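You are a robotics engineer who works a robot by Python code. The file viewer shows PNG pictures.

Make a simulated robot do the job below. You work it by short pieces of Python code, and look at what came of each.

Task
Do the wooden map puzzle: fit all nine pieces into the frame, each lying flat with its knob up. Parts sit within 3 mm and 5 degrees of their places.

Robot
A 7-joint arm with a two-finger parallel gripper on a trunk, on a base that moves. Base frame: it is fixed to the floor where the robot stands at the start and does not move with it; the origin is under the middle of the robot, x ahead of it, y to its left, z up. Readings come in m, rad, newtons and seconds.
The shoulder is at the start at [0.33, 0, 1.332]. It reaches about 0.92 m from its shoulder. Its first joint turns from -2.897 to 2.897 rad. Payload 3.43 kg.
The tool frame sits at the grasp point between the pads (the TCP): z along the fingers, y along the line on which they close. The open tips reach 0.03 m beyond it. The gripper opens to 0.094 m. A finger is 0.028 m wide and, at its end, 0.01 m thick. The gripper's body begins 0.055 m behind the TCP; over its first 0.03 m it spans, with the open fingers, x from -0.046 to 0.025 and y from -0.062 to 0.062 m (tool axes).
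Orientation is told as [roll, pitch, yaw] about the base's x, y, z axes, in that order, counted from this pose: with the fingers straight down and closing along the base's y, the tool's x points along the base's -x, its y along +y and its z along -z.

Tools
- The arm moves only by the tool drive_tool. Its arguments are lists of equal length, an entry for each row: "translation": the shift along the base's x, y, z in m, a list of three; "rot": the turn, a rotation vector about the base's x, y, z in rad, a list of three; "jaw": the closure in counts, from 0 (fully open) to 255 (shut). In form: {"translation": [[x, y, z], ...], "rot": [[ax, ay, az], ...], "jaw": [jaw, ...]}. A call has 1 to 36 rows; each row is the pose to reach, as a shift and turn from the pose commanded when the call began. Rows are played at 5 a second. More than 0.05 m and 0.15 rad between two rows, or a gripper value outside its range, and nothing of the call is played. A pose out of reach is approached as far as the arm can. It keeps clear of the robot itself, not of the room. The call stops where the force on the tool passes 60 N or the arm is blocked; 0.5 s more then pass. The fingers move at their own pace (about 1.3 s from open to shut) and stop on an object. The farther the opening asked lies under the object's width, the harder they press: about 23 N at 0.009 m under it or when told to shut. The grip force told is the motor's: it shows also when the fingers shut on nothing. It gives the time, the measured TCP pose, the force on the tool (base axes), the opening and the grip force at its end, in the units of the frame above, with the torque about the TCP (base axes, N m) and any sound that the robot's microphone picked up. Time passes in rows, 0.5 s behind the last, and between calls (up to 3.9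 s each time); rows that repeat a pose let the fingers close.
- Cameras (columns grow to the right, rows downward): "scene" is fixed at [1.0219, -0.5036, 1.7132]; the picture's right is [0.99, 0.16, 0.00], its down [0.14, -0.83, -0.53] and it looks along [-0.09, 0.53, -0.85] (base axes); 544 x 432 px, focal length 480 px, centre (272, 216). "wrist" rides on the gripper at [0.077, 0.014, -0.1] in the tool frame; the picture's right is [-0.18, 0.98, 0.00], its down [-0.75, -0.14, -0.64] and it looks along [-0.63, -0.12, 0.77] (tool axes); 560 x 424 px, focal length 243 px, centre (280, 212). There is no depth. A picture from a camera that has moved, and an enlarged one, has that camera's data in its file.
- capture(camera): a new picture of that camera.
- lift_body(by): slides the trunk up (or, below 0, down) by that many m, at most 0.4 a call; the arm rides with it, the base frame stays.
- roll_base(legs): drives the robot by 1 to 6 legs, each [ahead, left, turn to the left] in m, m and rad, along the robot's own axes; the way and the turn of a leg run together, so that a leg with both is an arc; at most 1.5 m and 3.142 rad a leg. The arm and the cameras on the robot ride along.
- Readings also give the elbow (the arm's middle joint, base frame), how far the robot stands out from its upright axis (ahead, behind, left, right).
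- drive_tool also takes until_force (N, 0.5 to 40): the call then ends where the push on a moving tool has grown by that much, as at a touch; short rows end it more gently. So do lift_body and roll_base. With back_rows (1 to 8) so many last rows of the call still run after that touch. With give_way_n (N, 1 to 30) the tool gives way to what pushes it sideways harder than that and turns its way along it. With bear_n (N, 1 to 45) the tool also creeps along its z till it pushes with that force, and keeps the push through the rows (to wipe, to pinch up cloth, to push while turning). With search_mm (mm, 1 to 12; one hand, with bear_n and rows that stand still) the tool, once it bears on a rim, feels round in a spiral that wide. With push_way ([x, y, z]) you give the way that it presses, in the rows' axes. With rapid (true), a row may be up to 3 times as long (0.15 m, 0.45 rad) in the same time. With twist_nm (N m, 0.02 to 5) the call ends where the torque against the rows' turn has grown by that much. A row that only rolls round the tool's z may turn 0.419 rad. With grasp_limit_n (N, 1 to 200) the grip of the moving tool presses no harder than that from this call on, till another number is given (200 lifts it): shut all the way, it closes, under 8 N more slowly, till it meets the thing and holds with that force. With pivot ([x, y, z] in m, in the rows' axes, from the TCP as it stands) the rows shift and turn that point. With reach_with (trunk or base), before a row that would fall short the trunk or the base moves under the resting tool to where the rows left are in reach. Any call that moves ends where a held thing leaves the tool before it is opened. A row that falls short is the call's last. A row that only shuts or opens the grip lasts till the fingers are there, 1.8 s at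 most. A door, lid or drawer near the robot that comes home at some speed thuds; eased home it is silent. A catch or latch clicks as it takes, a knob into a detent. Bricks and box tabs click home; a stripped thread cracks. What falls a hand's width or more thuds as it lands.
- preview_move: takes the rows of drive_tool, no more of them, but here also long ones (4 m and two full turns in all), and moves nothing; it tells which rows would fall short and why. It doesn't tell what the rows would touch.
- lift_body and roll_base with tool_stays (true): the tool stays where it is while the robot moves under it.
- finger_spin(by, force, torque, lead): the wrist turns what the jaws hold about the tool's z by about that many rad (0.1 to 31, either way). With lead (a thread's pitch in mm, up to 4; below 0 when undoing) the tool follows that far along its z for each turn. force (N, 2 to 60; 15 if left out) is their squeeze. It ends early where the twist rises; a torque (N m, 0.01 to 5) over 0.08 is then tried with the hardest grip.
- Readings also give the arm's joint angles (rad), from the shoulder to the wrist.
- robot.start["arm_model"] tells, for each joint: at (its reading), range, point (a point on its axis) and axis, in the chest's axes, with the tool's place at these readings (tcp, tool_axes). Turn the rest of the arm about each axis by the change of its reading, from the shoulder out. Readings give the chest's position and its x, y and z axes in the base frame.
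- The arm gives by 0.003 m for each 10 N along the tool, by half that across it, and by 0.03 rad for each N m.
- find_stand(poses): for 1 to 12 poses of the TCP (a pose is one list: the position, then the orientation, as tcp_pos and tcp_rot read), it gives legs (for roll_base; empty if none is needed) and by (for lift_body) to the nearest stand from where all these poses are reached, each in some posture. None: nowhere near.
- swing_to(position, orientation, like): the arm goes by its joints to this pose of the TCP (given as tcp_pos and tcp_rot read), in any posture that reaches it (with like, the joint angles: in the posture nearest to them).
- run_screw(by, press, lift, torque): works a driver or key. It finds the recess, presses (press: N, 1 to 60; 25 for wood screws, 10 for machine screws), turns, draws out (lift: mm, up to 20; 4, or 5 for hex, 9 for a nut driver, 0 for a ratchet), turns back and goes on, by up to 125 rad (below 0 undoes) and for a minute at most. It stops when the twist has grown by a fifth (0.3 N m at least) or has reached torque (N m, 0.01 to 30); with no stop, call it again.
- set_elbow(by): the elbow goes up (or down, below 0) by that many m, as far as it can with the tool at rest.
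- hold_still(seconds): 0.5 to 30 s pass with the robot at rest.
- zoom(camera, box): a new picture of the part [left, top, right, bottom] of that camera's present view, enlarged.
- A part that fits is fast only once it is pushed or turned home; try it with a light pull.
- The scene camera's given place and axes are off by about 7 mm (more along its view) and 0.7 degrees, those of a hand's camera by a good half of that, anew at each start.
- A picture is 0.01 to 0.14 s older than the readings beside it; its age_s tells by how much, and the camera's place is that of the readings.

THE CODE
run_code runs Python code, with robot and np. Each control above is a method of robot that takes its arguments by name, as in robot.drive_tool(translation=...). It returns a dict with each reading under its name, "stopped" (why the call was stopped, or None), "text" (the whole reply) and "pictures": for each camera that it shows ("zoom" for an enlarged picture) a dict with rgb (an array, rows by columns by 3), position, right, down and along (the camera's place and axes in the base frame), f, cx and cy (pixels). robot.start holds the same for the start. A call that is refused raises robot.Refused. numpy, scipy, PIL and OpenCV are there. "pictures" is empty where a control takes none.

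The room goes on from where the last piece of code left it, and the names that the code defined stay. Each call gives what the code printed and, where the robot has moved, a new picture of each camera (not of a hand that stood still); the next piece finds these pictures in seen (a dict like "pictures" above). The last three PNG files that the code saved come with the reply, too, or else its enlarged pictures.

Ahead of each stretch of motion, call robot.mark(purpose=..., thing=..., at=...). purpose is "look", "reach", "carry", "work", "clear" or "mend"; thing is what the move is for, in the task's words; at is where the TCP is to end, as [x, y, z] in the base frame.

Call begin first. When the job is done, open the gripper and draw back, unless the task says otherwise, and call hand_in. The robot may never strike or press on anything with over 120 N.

Request:
begin()

```text
The code runs in /workdir/runs/start0.
time_s: 0.0
tcp_pos: [0.6377, -0.2678, 0.975]
tcp_rot: [0.002, 0.0, 0.001]
contact_force: [0.5, -0.4, -0.8]
moment: [0.03, 0.0, 0.03]
width: 0.0939
grip_force: 0.1
joint angles: [-0.305, 1.042, 1.546, 1.852, -1.065, -1.733, -1.499]
elbow: [0.645, 0.0608, 1.1493]
trunk travel left (down, up): [-0.527, 0.083]
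robot x, y, heading: [0.0004, -0.0023, -0.002]
stands out: [0.756, 0.45, 0.29, 0.33]
chest position: [0.3303, 0.0005, 1.3312]
chest axes: [[1.0, 0.0, -0.0002], [0.0, 1.0, 0.0], [0.0002, 0.0, 1.0]]
at 0 s; pictures: scene, wrist
```

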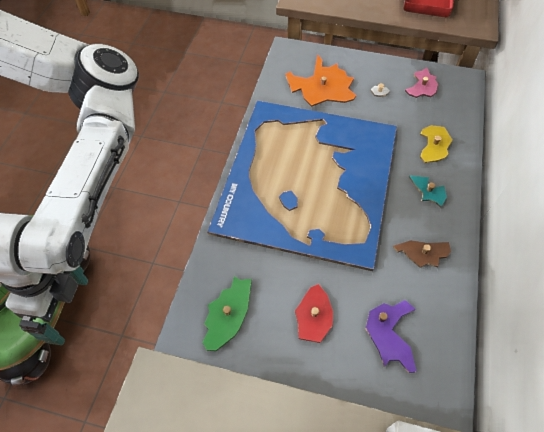

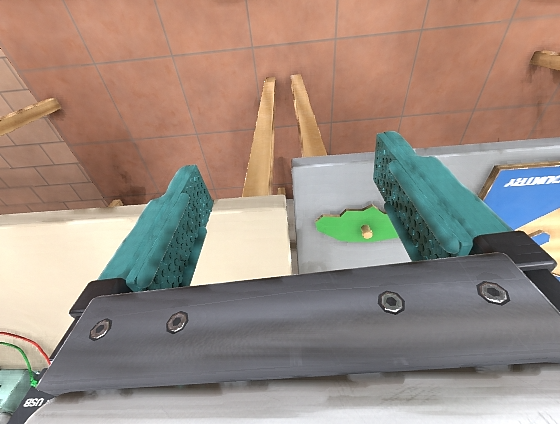

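```python
from PIL import Image
import cv2, json, os
print(robot.start.keys())
print(robot.start['text'])
print(robot.start['arm_model'])
for k,p in robot.start['pictures'].items():
    print(k, {a:b for a,b in p.items() if a!='rgb'})
r = robot.zoom(camera='scene', box=[180,20,500,400])
p = r['pictures']['zoom']
print(r['text']); print(p['rgb'].shape, {a:b for a,b in p.items() if a!='rgb'})
```

```text
dict_keys(['stopped', 'text', 'time_s', 'tcp_pos', 'tcp_rot', 'contact_force', 'moment', 'width', 'grip_force', 'joint angles', 'elbow', 'trunk travel left (down, up)', 'robot x, y, heading', 'stands out', 'chest position', 'chest axes', 'pictures', 'arm_model'])
time_s: 0.0
tcp_pos: [0.6377, -0.2678, 0.975]
tcp_rot: [0.002, 0.0, 0.001]
contact_force: [0.5, -0.4, -0.8]
moment: [0.03, 0.0, 0.03]
width: 0.0939
grip_force: 0.1
joint angles: [-0.305, 1.042, 1.546, 1.852, -1.065, -1.733, -1.499]
elbow: [0.645, 0.0608, 1.1493]
trunk travel left (down, up): [-0.527, 0.083]
robot x, y, heading: [0.0004, -0.0023, -0.002]
stands out: [0.756, 0.45, 0.29, 0.33]
chest position: [0.3303, 0.0005, 1.3312]
chest axes: [[1.0, 0.0, -0.0002], [0.0, 1.0, 0.0], [0.0002, 0.0, 1.0]]
{'at': [-0.30526, 1.04161, 1.54671, 1.85249, -1.06413, -1.73259, -1.49906], 'range': [[-2.86234, 2.86234], [-1.15192, 2.16421], [-2.56563, 2.56563], [0.03491, 2.56563], [-2.86234, 2.86234], [-2.00713, 2.00713], [-3.00197, 3.00197]], 'point': [[-0.0003, 0.0, 0.1003], [-0.0003, 0.0, 0.0003], [0.0914, 0.0289, -0.0559], [0.3169, 0.0606, -0.1862], [0.3573, -0.0436, -0.1873], [0.3087, -0.2685, -0.1514], [0.3087, -0.2684, -0.2214]], 'axis': [[0.0002, 0.0, -1.0], [0.3005, -0.9538, 0.0001], [0.8234, 0.2594, -0.5047], [-0.474, -0.1747, -0.863], [0.0709, -0.9845, 0.1604], [-0.9974, -0.0718, 0.0001], [-0.0001, 0.0008, -1.0]], 'slides':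 [False, False, False, False, False, False, False], 'tcp': [0.3087, -0.2683, -0.3564], 'tool_axes': [[-1.0, -0.0001, 0.0001], [-0.0001, 1.0, 0.0008], [-0.0001, 0.0008, -1.0]]}
scene {'position': array([ 1.0219, -0.5036,  1.7132]), 'right': array([0.9868, 0.1619, 0.    ]), 'down': array([ 0.137 , -0.8348, -0.5333]), 'along': array([-0.0864,  0.5263, -0.8459]), 'f': 479.6, 'cx': 272.0, 'cy': 216.0, 'age_s': 0.114}
wrist {'position': array([ 0.561 , -0.2539,  1.0739]), 'right': array([0.1831, 0.9831, 0.0021]), 'down': array([ 0.7543, -0.1418,  0.6411]), 'along': array([ 0.6305, -0.1158, -0.7675]), 'f': 243.1, 'cx': 280.0, 'cy': 212.0, 'age_s': 0.054}
1.14 times; it has an f, cx and cy of its own
(432, 544, 3) {'position': array([ 1.0219, -0.5036,  1.7132]), 'right': array([0.9868, 0.1619, 0.    ]), 'down': array([ 0.137 , -0.8348, -0.5333]), 'along': array([-0.0864,  0.5263, -0.8459]), 'f': 545.2, 'cx': 234.8, 'cy': 222.8, 'age_s': 0.114}
at 0 s; pictures: 002_zoom.png
```

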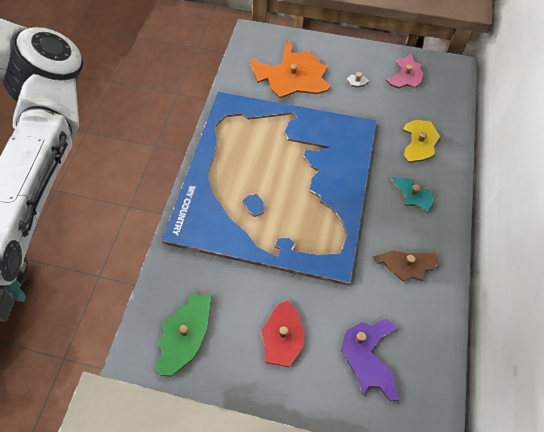

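```python
S0 = robot.start['pictures']['scene']
def mosaic(cam, x0,y0,x1,y1, Z=6, base=None):
    base = base or robot.capture(camera=cam)['pictures'][cam]
    H,W = base['rgb'].shape[:2]
    tw,th = W/Z, H/Z
    OW,OH = int((x1-x0)*Z), int((y1-y0)*Z)
    acc = np.zeros((OH,OW,3)); wt = np.zeros((OH,OW))
    nx = max(1,int(np.ceil((x1-x0-tw)/(tw*0.85)))+1); ny = max(1,int(np.ceil((y1-y0-th)/(th*0.85)))+1)
    F = base['f']*Z; CX = (base['cx']-x0)*Z; CY=(base['cy']-y0)*Z
    for xs in np.linspace(x0,max(x0,x1-tw),nx):
        for ys in np.linspace(y0,max(y0,y1-th),ny):
            p = robot.zoom(camera=cam, box=[float(xs),float(ys),float(xs+tw),float(ys+th)])['pictures']['zoom']
            s = F/p['f']
            # pixel centres at +0.5
            M = np.array([[s,0,CX-s*p['cx']+0.5*s-0.5],[0,s,CY-s*p['cy']+0.5*s-0.5]])
            h,w = p['rgb'].shape[:2]
            ww = np.minimum.outer(np.minimum(np.arange(h)+1,h-np.arange(h)),np.minimum(np.arange(w)+1,w-np.arange(w))).clip(0,30).astype(np.float32)
            acc += cv2.warpAffine(p['rgb'].astype(np.float32)*ww[...,None],M,(OW,OH))
            wt += cv2.warpAffine(ww,M,(OW,OH))
    out = dict(base); out['rgb']=(acc/np.maximum(wt,1e-6)[...,None]).clip(0,255).astype(np.uint8); out['f']=F; out['cx']=CX; out['cy']=CY
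    print('last tile', p['f'],p['cx'],p['cy'], xs, ys)
    return out
M0 = mosaic('scene',150,30,500,400)
print(M0['rgb'].shape)
Image.fromarray(M0['rgb']).save('m0.png')
```

```text
last tile 2876.6 -823.5 -671.7 409.3333333333333 328.0
(2220, 2100, 3)
at 0 s; pictures: none, as the robot has not moved
```

```python
print(os.getcwd(), os.listdir('.'))
```

```text
/workdir/runs/start0 ['now.json', '.link', 'm0.png', '.new', '.mark', '.shown', 'printed.txt', 'pics']
at 0 s; pictures: none, as the robot has not moved
```

View /workdir/runs/start0/m0.png

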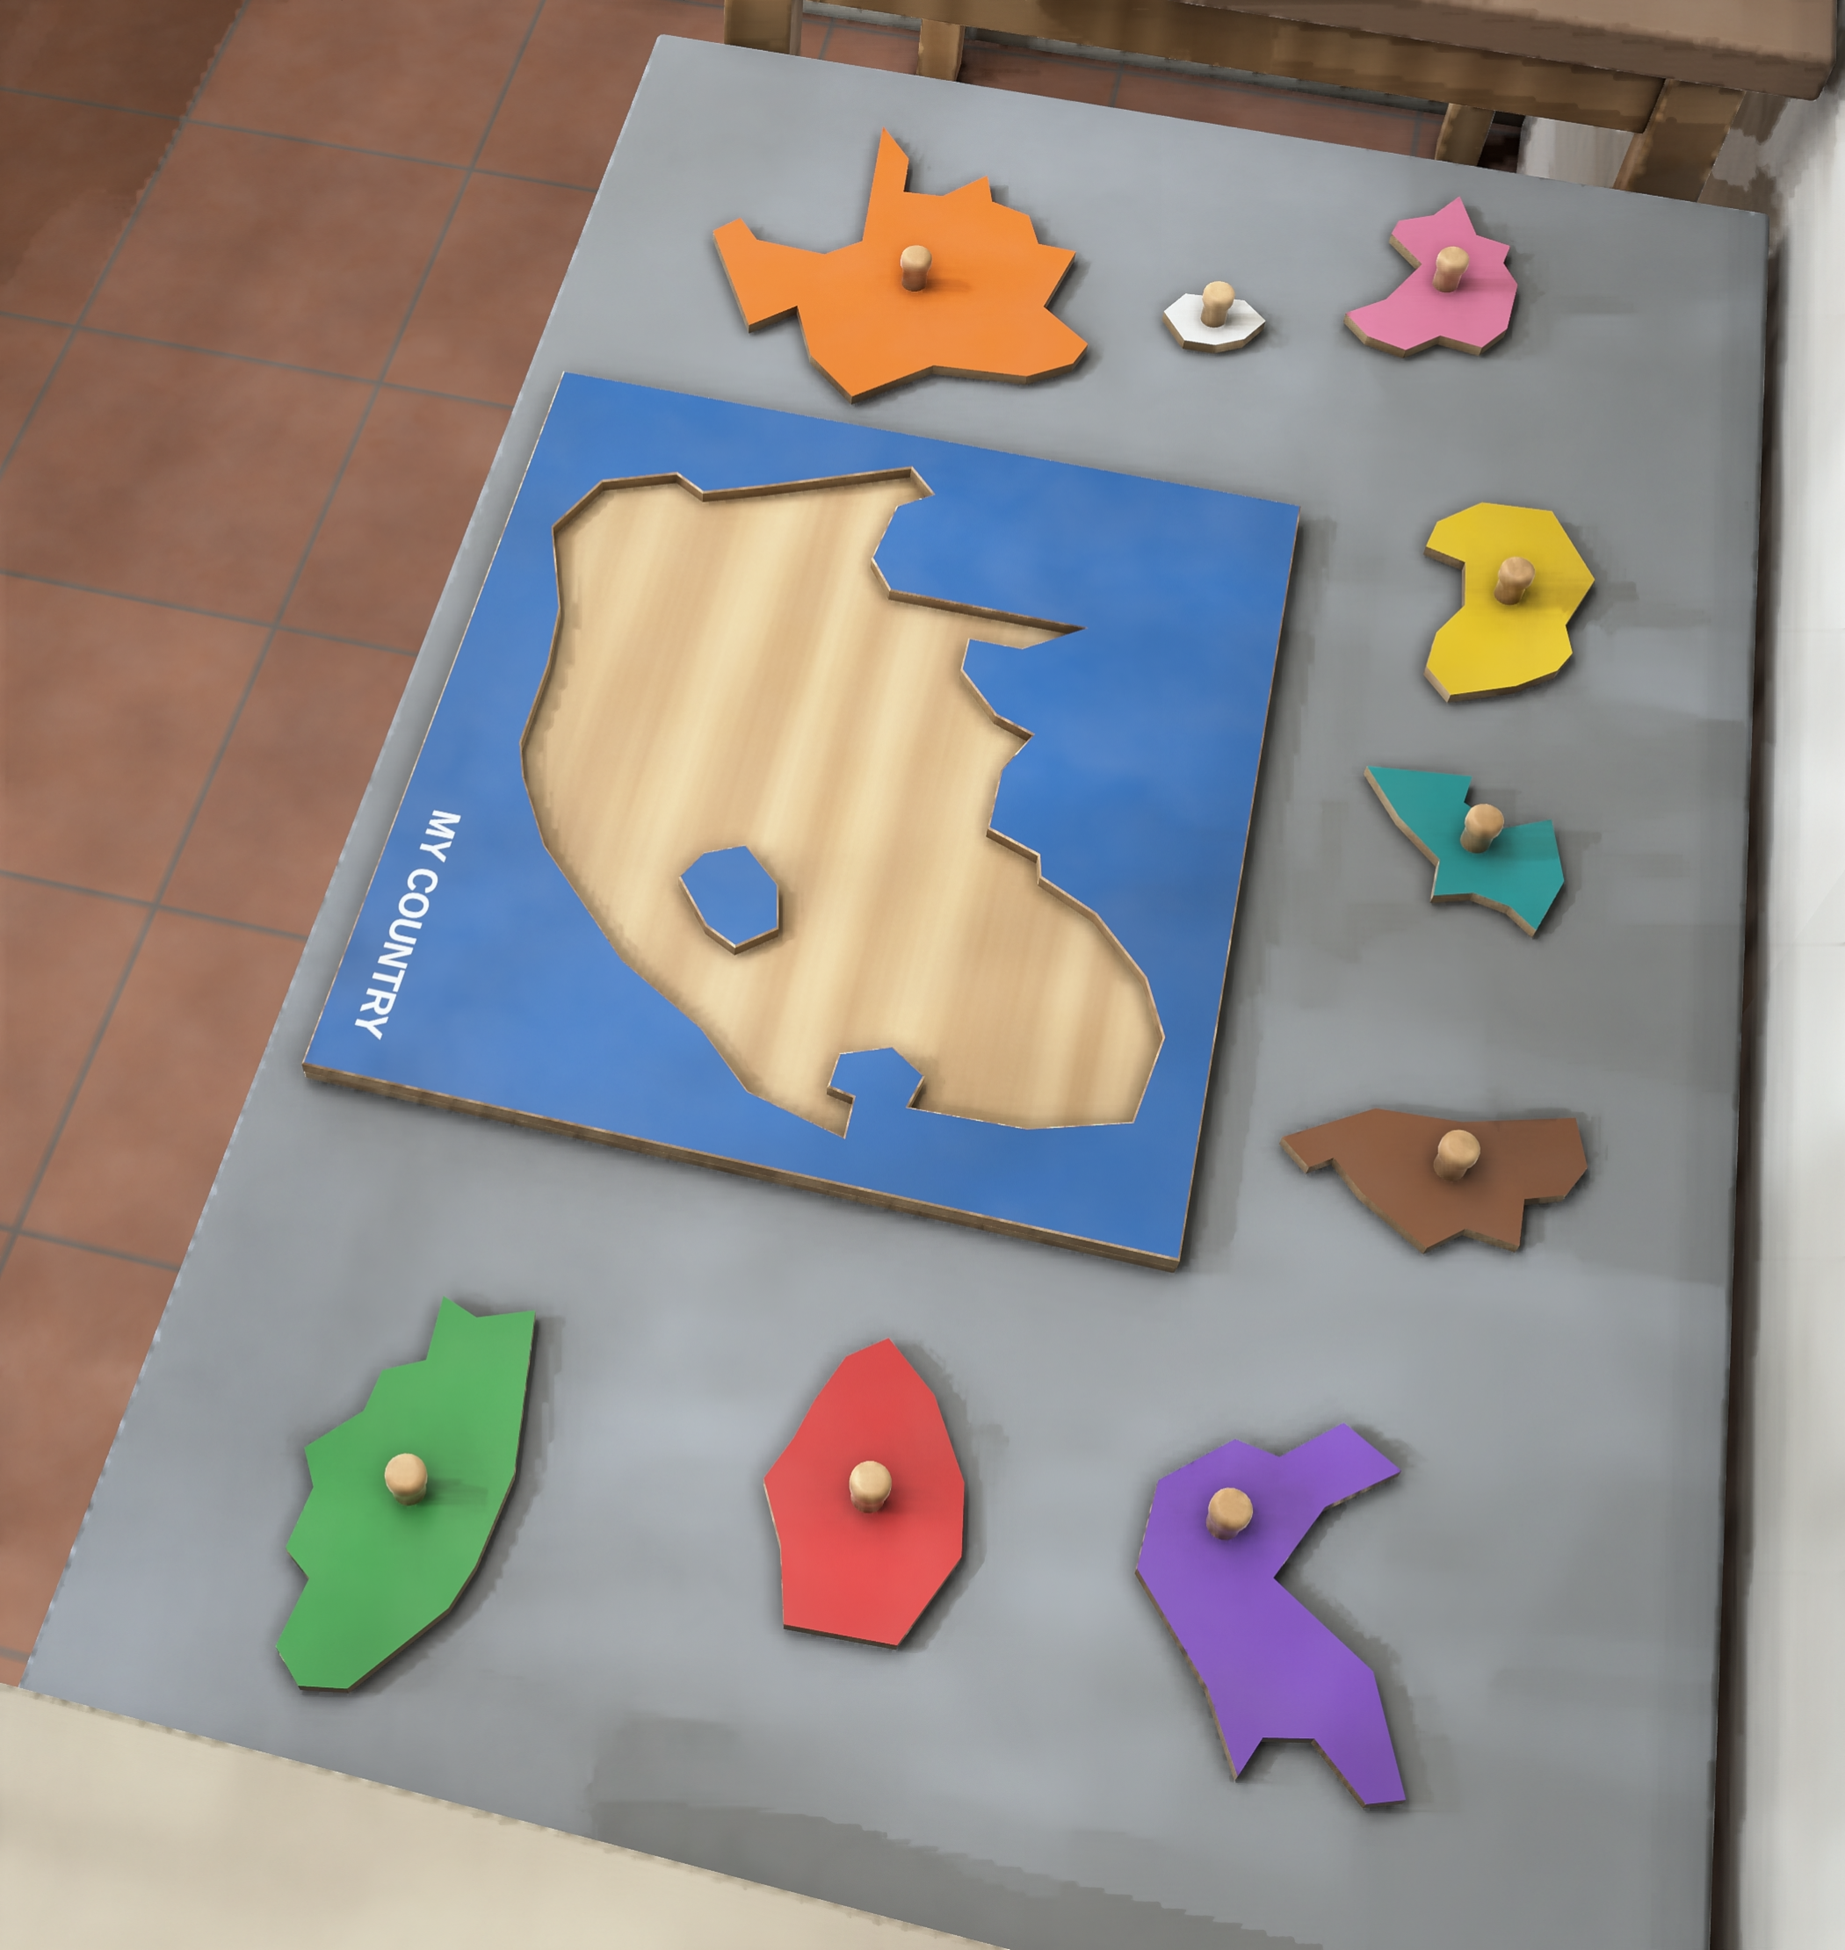

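```python
W0 = mosaic('wrist',100,100,560,320,Z=4)
Image.fromarray(W0['rgb']).save('w0.png')
G0 = mosaic('scene',0,200,130,400)
Image.fromarray(G0['rgb']).save('g0.png')
```

```text
last tile 972.6 -560.0 -8.0 420.0 214.0
last tile 2876.6 1395.7 -671.7 39.33333333333333 328.0
at 0 s; pictures: w0.png, g0.png
```

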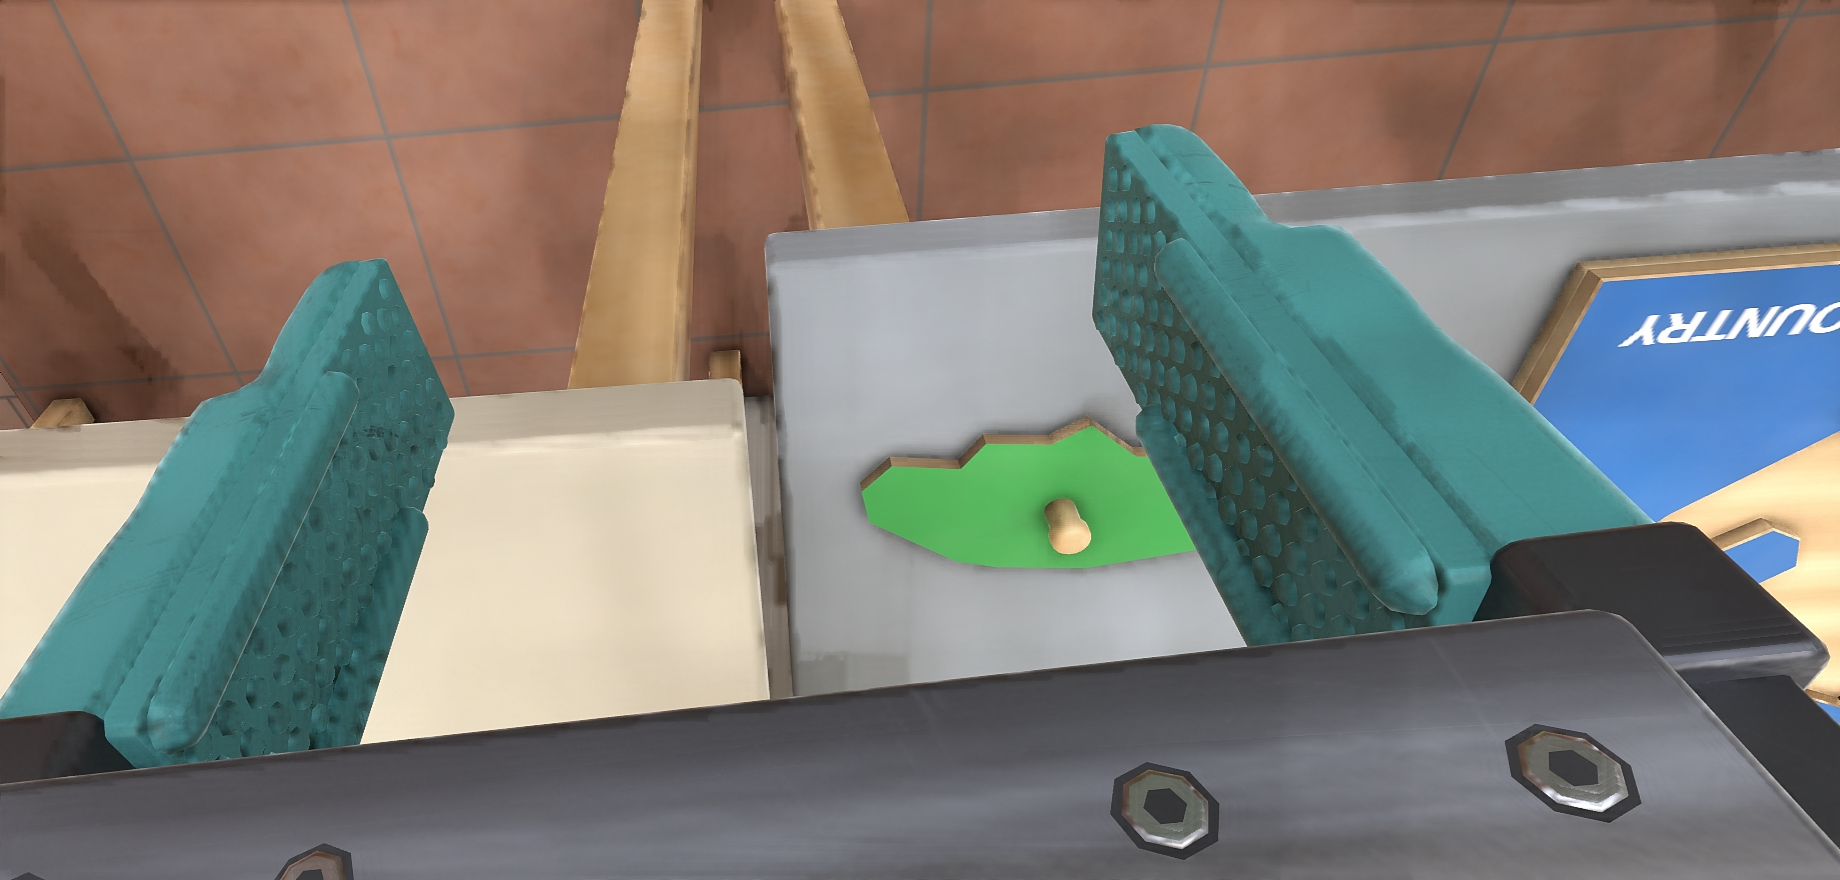

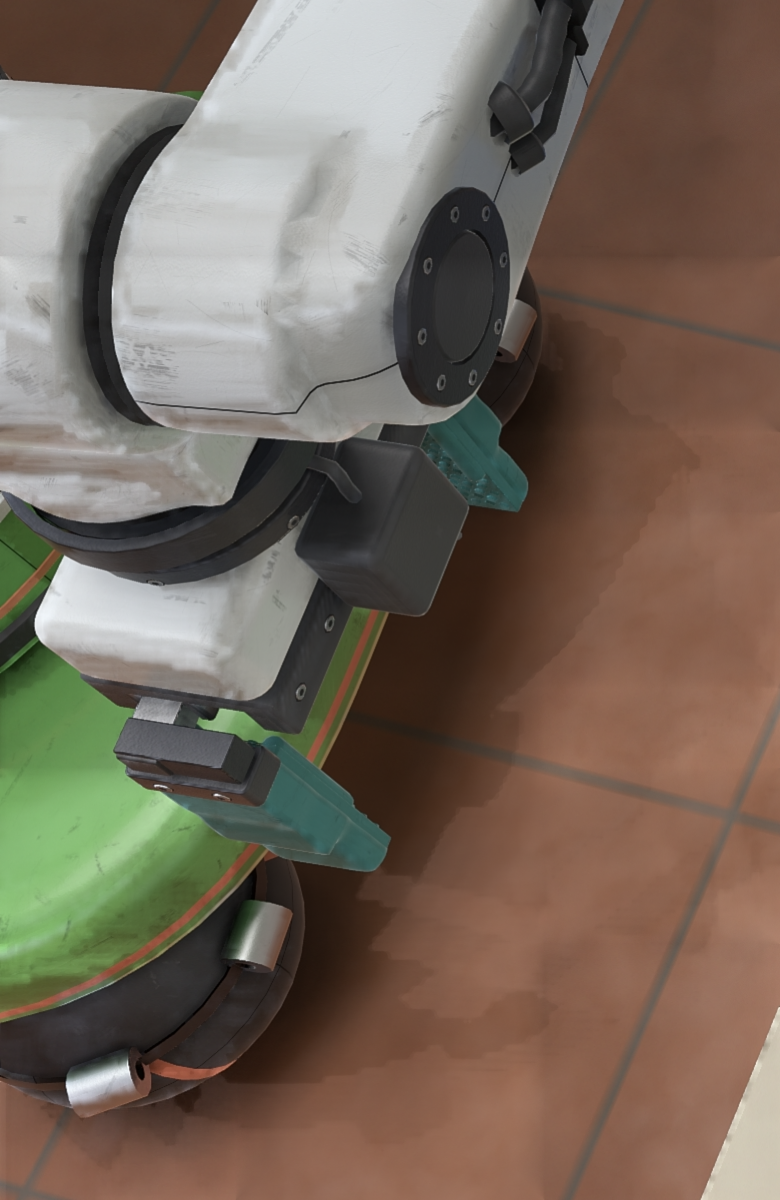

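```python
def ray(p,u,v):
    d = np.multiply.outer((np.asarray(u)-p['cx'])/p['f'],p['right'])+np.multiply.outer((np.asarray(v)-p['cy'])/p['f'],p['down'])+p['along']
    return d/np.linalg.norm(d,axis=-1,keepdims=True)
def onz(p,u,v,z):
    d = ray(p,u,v); t=(z-p['position'][2])/d[...,2]
    return p['position']+d*np.asarray(t)[...,None]
def proj(p,X):
    Y = np.asarray(X)-p['position']; w=Y@p['along']
    return np.stack([p['cx']+p['f']*(Y@p['right'])/w, p['cy']+p['f']*(Y@p['down'])/w],-1)
def tri(obs):
    A=np.zeros((3,3));b=np.zeros(3)
    for p,(u,v) in obs:
        d=ray(p,u,v);Q=np.eye(3)-np.outer(d,d);A+=Q;b+=Q@p['position']
    X=np.linalg.solve(A,b)
    return X,[np.linalg.norm(np.cross(X-p['position'],ray(p,*uv))) for p,uv in obs]
k=2100/1876
for a,b in [((308,1081),(1602,279)),((354,1716),(870,522)),((304,1714),(862,490)),((281,1673),(890,463)),((314,1604),(961,468)),((291,1574),(985,442)),((318,1511),(1053,444)),((309,1472),(1090,425)),((412,1497),(1070,538))]:
    X,e=tri([(M0,np.array(a)*k),(W0,b)]);print(X.round(4),np.round(e,4))
```

```text
[0.7878 0.017  0.7748] [0.0017 0.0017]
[ 0.8667 -0.2432  0.7672] [0. 0.]
[ 0.8481 -0.245   0.766 ] [0.0001 0.0001]
[ 0.8358 -0.2316  0.7653] [0.0003 0.0003]
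[ 0.8423 -0.2035  0.767 ] [0.0005 0.0005]
[ 0.8307 -0.1932  0.7661] [0.0004 0.0004]
[ 0.8353 -0.1668  0.7677] [0.001 0.001]
[ 0.8281 -0.1521  0.7675] [0.0007 0.0007]
[ 0.8729 -0.1627  0.7858] [0.0004 0.0004]
at 0 s; pictures: none, as the robot has not moved
```

```python
from scipy import ndimage as ndi
from scipy.optimize import least_squares, minimize
from scipy.spatial.transform import Rotation as Rot
init = dict(
 orange=[(898,129),(924,160),(919,194),(959,198),(1003,178),(1007,204),(1046,218),(1056,247),(1093,256),(1061,311),(1106,349),(1092,369),(1044,382),(950,372),(866,402),(824,362),(811,311),(762,331),(725,235),(751,221),(770,243),(837,257),(877,245)],
 white=[(1184,317),(1204,298),(1265,305),(1286,326),(1270,344),(1236,351),(1204,346)],
 pink=[(1484,199),(1501,238),(1535,250),(1529,267),(1543,289),(1533,333),(1506,354),(1465,341),(1428,356),(1391,345),(1369,319),(1409,304),(1446,269),(1414,237),(1421,223),(1459,217)],
 yellow=[(1506,511),(1578,519),(1621,589),(1592,635),(1598,663),(1584,682),(1541,697),(1475,707),(1450,677),(1461,643),(1489,616),(1490,571),(1451,555),(1461,530)],
 teal=[(1390,778),(1496,790),(1489,816),(1525,843),(1577,833),(1590,895),(1562,946),(1536,922),(1498,908),(1458,911),(1464,876),(1422,831)],
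 brown=[(1304,1157),(1397,1127),(1487,1140),(1602,1135),(1614,1186),(1592,1216),(1549,1219),(1545,1267),(1490,1250),(1449,1269),(1389,1214),(1356,1178),(1332,1186)],
 purple=[(1366,1447),(1423,1495),(1347,1532),(1295,1604),(1396,1698),(1429,1829),(1390,1834),(1338,1768),(1284,1766),(1258,1807),(1228,1720),(1156,1597),(1177,1505),(1256,1464),(1302,1481)],
 red=[(903,1361),(950,1418),(980,1507),(977,1583),(913,1672),(797,1651),(794,1575),(777,1503),(808,1461),(829,1423),(860,1379)],
 green=[(451,1319),(485,1339),(543,1332),(536,1402),(523,1496),(484,1591),(456,1635),(354,1716),(304,1714),(281,1673),(314,1604),(291,1574),(318,1511),(309,1472),(369,1434),(388,1392),(433,1382)],
 hole=[(927,475),(950,502),(913,515),(888,567),(905,599),(1104,638),(1039,659),(985,650),(979,680),(1013,726),(1051,746),(1019,783),(1005,842),(1057,869),(1059,892),(1115,929),(1166,994),(1184,1054),(1153,1141),(1045,1148),(924,1126),(938,1094),(907,1065),(854,1072),(842,1104),(869,1115),(860,1158),(760,1109),(713,1046),(633,976),(553,860),(531,792),(528,756),(556,675),(568,618),(562,537),(612,489),(689,481),(716,501)],
 les=[(758,860),(791,902),(791,944),(747,963),(718,942),(692,891),(714,868)],
 outer=[(573,378),(1322,515),(1199,1281),(308,1081)])
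init={n:(np.array(v)+0.5)*k for n,v in init.items()}
names=['orange','white','pink','yellow','teal','brown','purple','red','green']
def ortho(p,z,x0=0.75,x1=1.32,y0=-0.32,y1=0.60,res=0.0004):
    # map view: picture up = +x, picture right = -y
    ys=np.arange(y1,y0,-res); xs=np.arange(x1,x0,-res)
    Yg,Xg=np.meshgrid(ys,xs)
    uv=proj(p,np.stack([Xg,Yg,np.full_like(Xg,z)],-1)).astype(np.float32)-0.5
    return cv2.remap(p['rgb'],uv[...,0],uv[...,1],cv2.INTER_LINEAR)
Image.fromarray(ortho(M0,0.767,res=0.0005)).save('o0.png')
```

```text
at 0 s; pictures: o0.png
```

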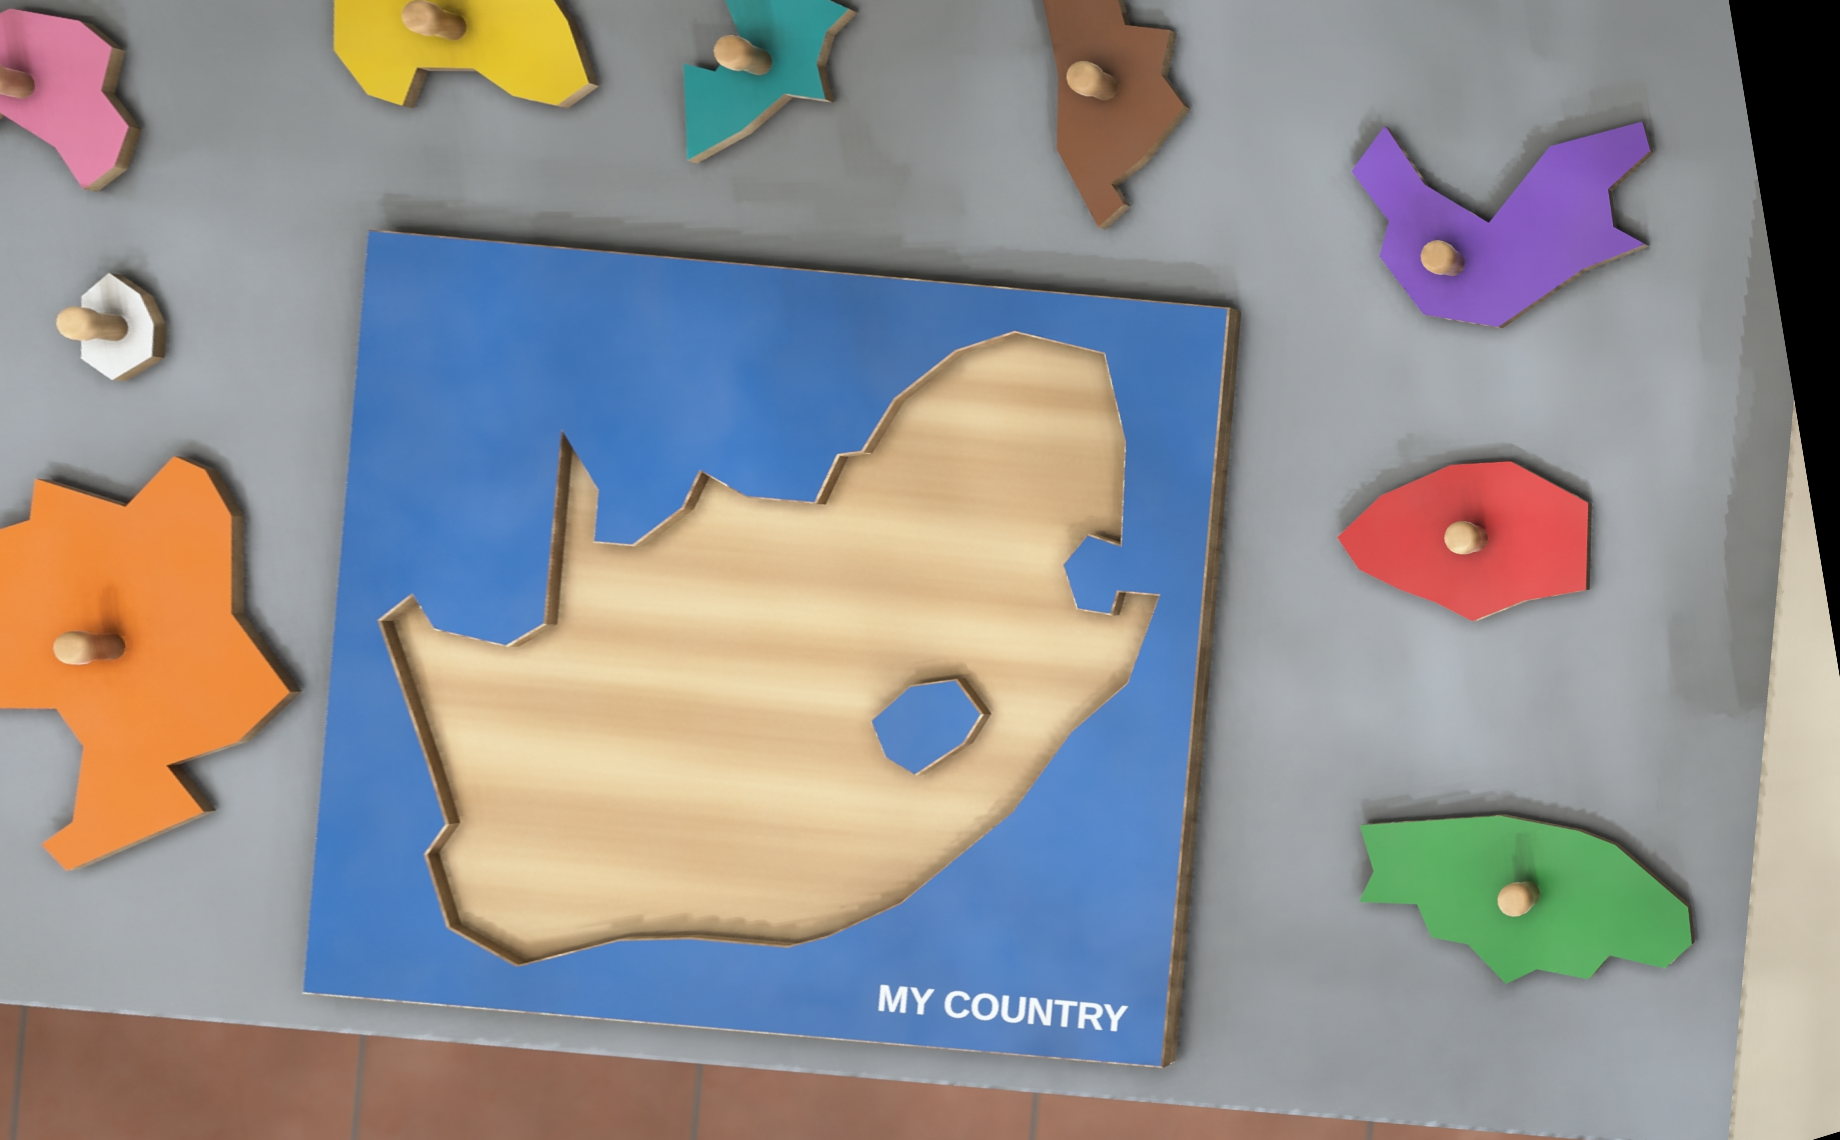

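```python
def crop(p,u,v,w=120,h=100,s=5):
    u=int(u);v=int(v)
    im=cv2.getRectSubPix(p['rgb'],(w,h),(u-0.5,v-0.5))
    return cv2.resize(im,None,fx=s,fy=s,interpolation=cv2.INTER_CUBIC)
def sheet(ims,nc):
    while len(ims)%nc: ims.append(np.zeros_like(ims[0]))
    return np.vstack([np.hstack(ims[i:i+nc]) for i in range(0,len(ims),nc)])
ims=[crop(M0,u*k,v*k,150,130,4) for u,v in [(742,912),(890,1110),(925,520),(1236,320),(1505,850),(1199,1271),(1030,860),(412,1500),(1475,275)]]
Image.fromarray(sheet(ims,3)).save('c.png')
```

```text
at 0 s; pictures: c.png
```

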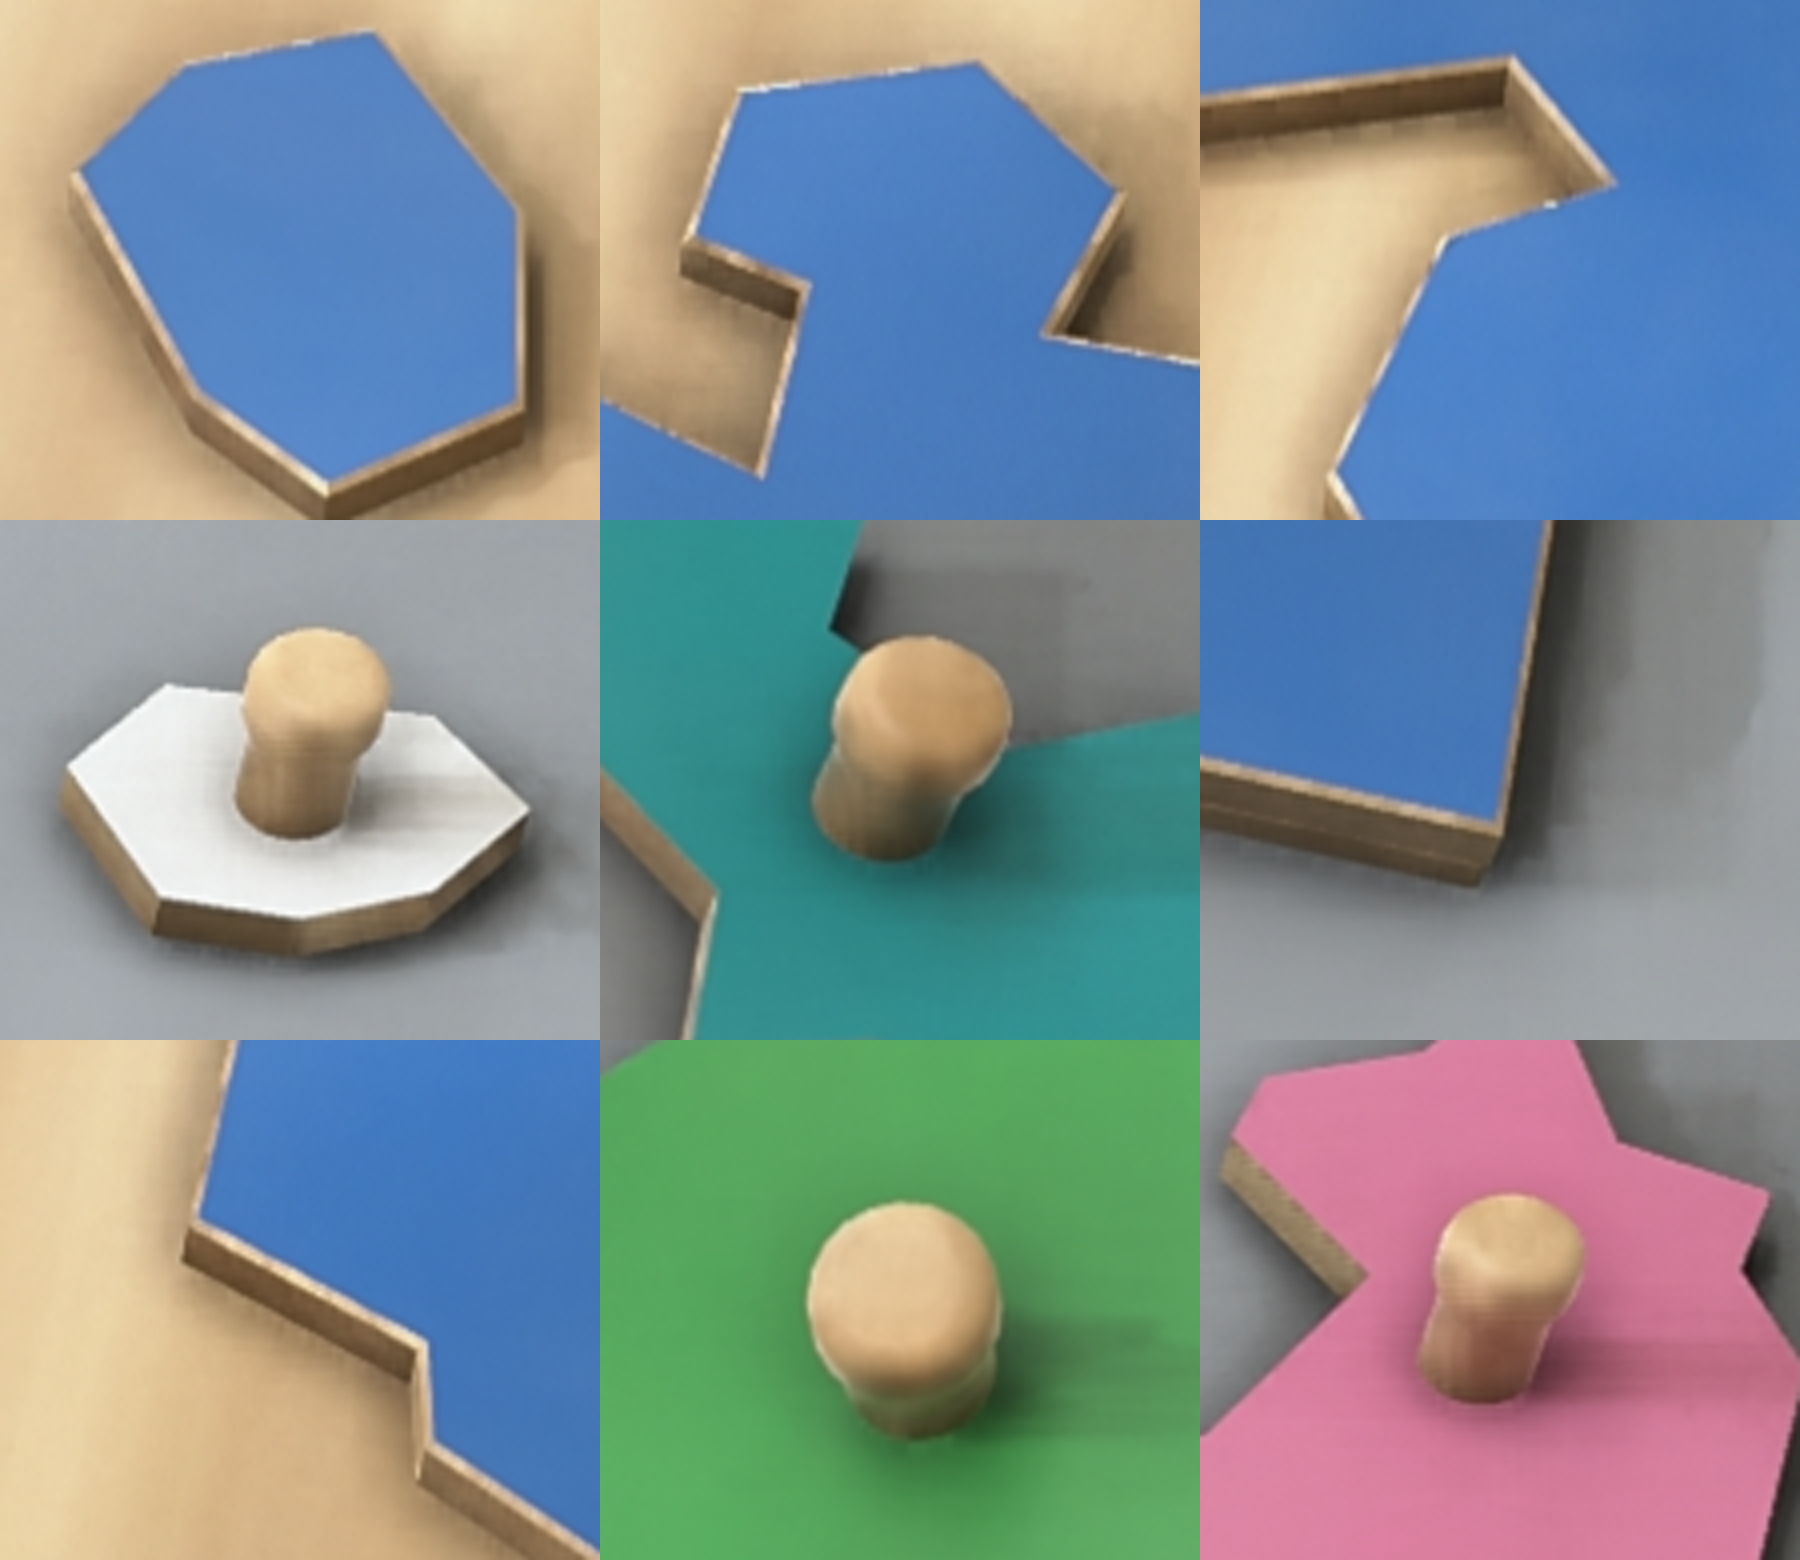

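```python
def samp(img,uv):
    uv=np.asarray(uv)
    return np.stack([ndi.map_coordinates(img[...,c],[uv[...,1]-0.5,uv[...,0]-0.5],order=1,mode='nearest',output=np.float32) for c in range(3)],-1)
def area(P): return 0.5*np.sum(P[:,0]*np.roll(P[:,1],-1)-P[:,1]*np.roll(P[:,0],-1))
def edge_pts(img,a,b,nout,R=5,margin=3.5,step=1.5):
    L=np.linalg.norm(b-a); t=(b-a)/L
    ss=np.arange(margin,L-margin+1e-6,step)
    if len(ss)==0: return np.zeros((0,2))
    ds=np.arange(-R,R+0.01,0.25)
    pts=a+ss[:,None,None]*t+ds[None,:,None]*nout
    C=samp(img,pts)
    out=[]
    for i in range(len(ss)):
        c=C[i]; cin=c[:5].mean(0)
        d=np.linalg.norm(c-cin,axis=1)
        thr=max(25,0.3*d.max())
        j=np.argmax(d>thr)
        if d[j]<=thr or j+7>=len(ds) or j<7: continue
        cin=c[j-7]; cout=c[j+7]
        e=(c-cin)@(cout-cin)/np.sum((cout-cin)**2)
        jj=j-7+np.argmax(e[j-7:]>0.5)
        x=ds[jj-1]+0.25*(0.5-e[jj-1])/(e[jj]-e[jj-1])
        out.append(a+ss[i]*t+x*nout)
    return np.array(out).reshape(-1,2)
def fitline(P):
    w=np.ones(len(P))
    for it in range(10):
        m=(P*w[:,None]).sum(0)/w.sum()
        U,S,Vt=np.linalg.svd((P-m)*np.sqrt(w)[:,None]); n=Vt[1]
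        r=(P-m)@n; w=1/(1+(r/0.35)**2)
    return n,n@m,r
def refine(img,P,inside=True,R=5,verbose=False):
    P=P.copy(); sg=np.sign(area(P))*(1 if inside else -1)
    for it in range(2):
        Ls=[];info=[];allp=[]
        for i in range(len(P)):
            a,b=P[i],P[(i+1)%len(P)]; t=(b-a)/np.linalg.norm(b-a); n=sg*np.array([t[1],-t[0]])
            E=edge_pts(img,a,b,n,R=R); allp.append(E)
            if len(E)<4: Ls.append((n,n@a)); info.append((len(E),9)); continue
            nn,c,r=fitline(E)
            if abs(nn@n)<0.98: Ls.append((n,n@a)); info.append((len(E),8)); continue
            Ls.append((nn,c)); info.append((len(E),round(float(np.std(r)),2)))
        Q=[]
        for i in range(len(P)):
            (n1,c1),(n2,c2)=Ls[i-1],Ls[i]
            A=np.array([n1,n2,[0.02,0],[0,0.02]]);b=np.array([c1,c2,0.02*P[i,0],0.02*P[i,1]])
            Q.append(np.linalg.lstsq(A,b,rcond=None)[0])
        P=np.array(Q)
    return P,info,allp
img0=M0['rgb'].astype(np.float32)
PX={};EP={}
for n,P in init.items():
    PX[n],info,EP[n]=refine(img0,P,inside=(n!='hole'))
    print(n,info, 'moved',np.linalg.norm(PX[n]-P,axis=1).round(1))
def drawpoly(im,P,col=(255,0,0),s=1,off=(0,0),th=1):
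    cv2.polylines(im,[np.round(((P-off)*s-0.5)*16).astype(np.int32)],True,col,th,cv2.LINE_AA,4)
ims=[]
for n in names:
    P=PX[n]; c=np.round((P.min(0)+P.max(0))/2).astype(int); w=int((P.max(0)-P.min(0)).max()/2+15)
    s=620/(2*w)
    im=cv2.resize(M0['rgb'][c[1]-w:c[1]+w,c[0]-w:c[0]+w],(620,620),interpolation=cv2.INTER_CUBIC)
    for i,q in enumerate((P-(c-w))*s):
        cv2.circle(im,tuple(np.round(q-0.5).astype(int)),2,(0,0,255),-1); cv2.putText(im,str(i),tuple(np.round(q+3).astype(int)),0,0.5,(0,0,0),1)
    ims.append(im)
Image.fromarray(sheet(ims,3)).save('c.png')
```

```text
orange [(26, 0.8), (21, 0.12), (25, 0.11), (33, 0.07), (16, 0.12), (26, 0.08), (18, 0.07), (25, 0.08), (44, 0.05), (40, 0.06), (14, 0.04), (32, 0.03), (67, 0.06), (62, 0.05), (40, 0.03), (35, 0.08), (35, 0.07), (72, 0.07), (19, 0.06), (17, 0.07), (48, 0.08), (27, 0.07), (84, 0.43)] moved [1.1 1.3 0.8 2.1 0.5 1.8 1.3 0.8 0.8 0.6 0.7 1.7 0.3 1.8 0.9 1.4 1.2 1.4
 0.7 1.3 0.8 1.8 0.7]
white [(18, 0.08), (38, 2.17), (14, 0.04), (17, 0.05), (18, 0.05), (20, 0.05), (23, 0.05)] moved [1.8 2.  8.1 0.8 5.9 1.1 0.5]
pink [(28, 0.05), (23, 0.08), (10, 0.08), (16, 0.07), (30, 0.09), (20, 0.03), (29, 0.05), (24, 0.03), (27, 0.05), (20, 0.16), (28, 0.08), (34, 0.07), (29, 0.08), (7, 0.09), (22, 0.09), (20, 0.1)] moved [0.3 0.7 0.4 1.1 0.4 1.4 1.4 1.1 1.2 4.5 1.9 0.3 1.1 0.3 1.8 2.8]
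yellow [(49, 0.07), (57, 0.09), (37, 0.06), (18, 0.06), (13, 0.05), (29, 0.05), (45, 0.07), (25, 0.06), (22, 0.06), (26, 0.04), (28, 0.15), (28, 0.07), (16, 0.06), (33, 0.04)] moved [0.7 0.7 0.5 0.9 1.  1.1 0.2 0.9 0.4 1.1 1.4 0.6 1.9 0.4]
teal [(74, 0.09), (17, 0.1), (9, 1.08), (30, 0.07), (44, 0.1), (39, 0.11), (23, 0.11), (25, 0.1), (27, 0.1), (24, 0.09), (41, 0.08), (41, 0.07)] moved [1.  0.8 1.1 6.5 0.1 0.8 0.5 1.1 0.9 1.3 2.6 1. ]
brown [(70, 0.08), (62, 0.09), (82, 0.09), (35, 0.08), (22, 0.11), (28, 0.22), (32, 0.11), (39, 0.9), (30, 0.04), (9, 0.68), (11, 8), (16, 0.18), (27, 0.11)] moved [1.4 1.4 1.2 1.5 1.5 1.2 0.7 0.8 1.1 3.4 9.6 1.2 1.6]
purple [(53, 0.09), (60, 0.09), (63, 0.16), (100, 0.05), (96, 0.04), (26, 0.09), (59, 0.07), (35, 0.1), (31, 0.05), (66, 0.17), (101, 0.08), (65, 0.09), (62, 0.31), (32, 0.07), (51, 0.13)] moved [0.6 2.1 0.1 1.  1.7 1.2 1.8 2.3 0.8 0.7 4.5 2.4 0.5 1.3 1.7]
red [(52, 0.08), (66, 0.07), (52, 0.11), (79, 0.12), (83, 0.09), (57, 0.16), (47, 0.08), (34, 0.03), (29, 0.05), (37, 0.05), (31, 0.04)] moved [0.7 1.  0.8 0.5 1.6 0.8 6.1 1.  2.1 1.8 0.3]
green [(26, 0.08), (41, 0.06), (45, 0.3), (71, 0.26), (72, 0.09), (34, 0.03), (94, 0.04), (33, 0.12), (30, 0.3), (53, 0.07), (25, 0.07), (47, 0.09), (26, 0.06), (49, 0.09), (29, 0.07), (30, 0.06), (46, 0.07)] moved [ 1.6  1.   1.  12.3  1.3  1.3  0.7  2.   1.4  1.6  0.8  1.3  0.9  0.3
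  0.5  1.4  0.8]
hole [(24, 0.06), (26, 0.19), (39, 0.09), (23, 0.07), (148, 0.12), (48, 0.2), (37, 0.1), (19, 0.07), (38, 0.05), (29, 0.08), (33, 0.34), (40, 0.05), (39, 0.09), (12, 0.09), (46, 0.06), (58, 0.05), (43, 0.06), (65, 0.06), (77, 0.12), (90, 0.23), (23, 0.07), (27, 0.09), (35, 0.13), (21, 0.07), (17, 0.07), (30, 0.11), (79, 0.12), (55, 0.05), (75, 0.06), (101, 0.08), (50, 0.08), (23, 0.08), (59, 0.03), (39, 0.04), (57, 0.15), (48, 0.06), (54, 0.11), (22, 0.06), (154, 0.36)] moved [1.5 1.1 0.6 0.6 0.9 2.1 1.1 0.8 0.6 0.8 1.6 0.8 1.9 1.1 1.9 1.2 0.6 0.5
 1.2 1.3 4.7 0.5 0.6 0.  1.8 1.2 1.3 2.  1.4 2.  1.8 3.2 2.6 1.8 1.5 3.5
 2.1 2.  1.3]
les [(34, 0.09), (27, 0.03), (30, 0.04), (22, 0.04), (37, 0.05), (20, 0.08), (28, 0.12)] moved [1.  3.2 2.8 2.9 2.8 0.4 1.3]
outer [(563, 0.15), (574, 0.25), (675, 0.08), (556, 0.06)] moved [0.8 1.4 2.8 1.8]
at 0 s; pictures: c.png
```

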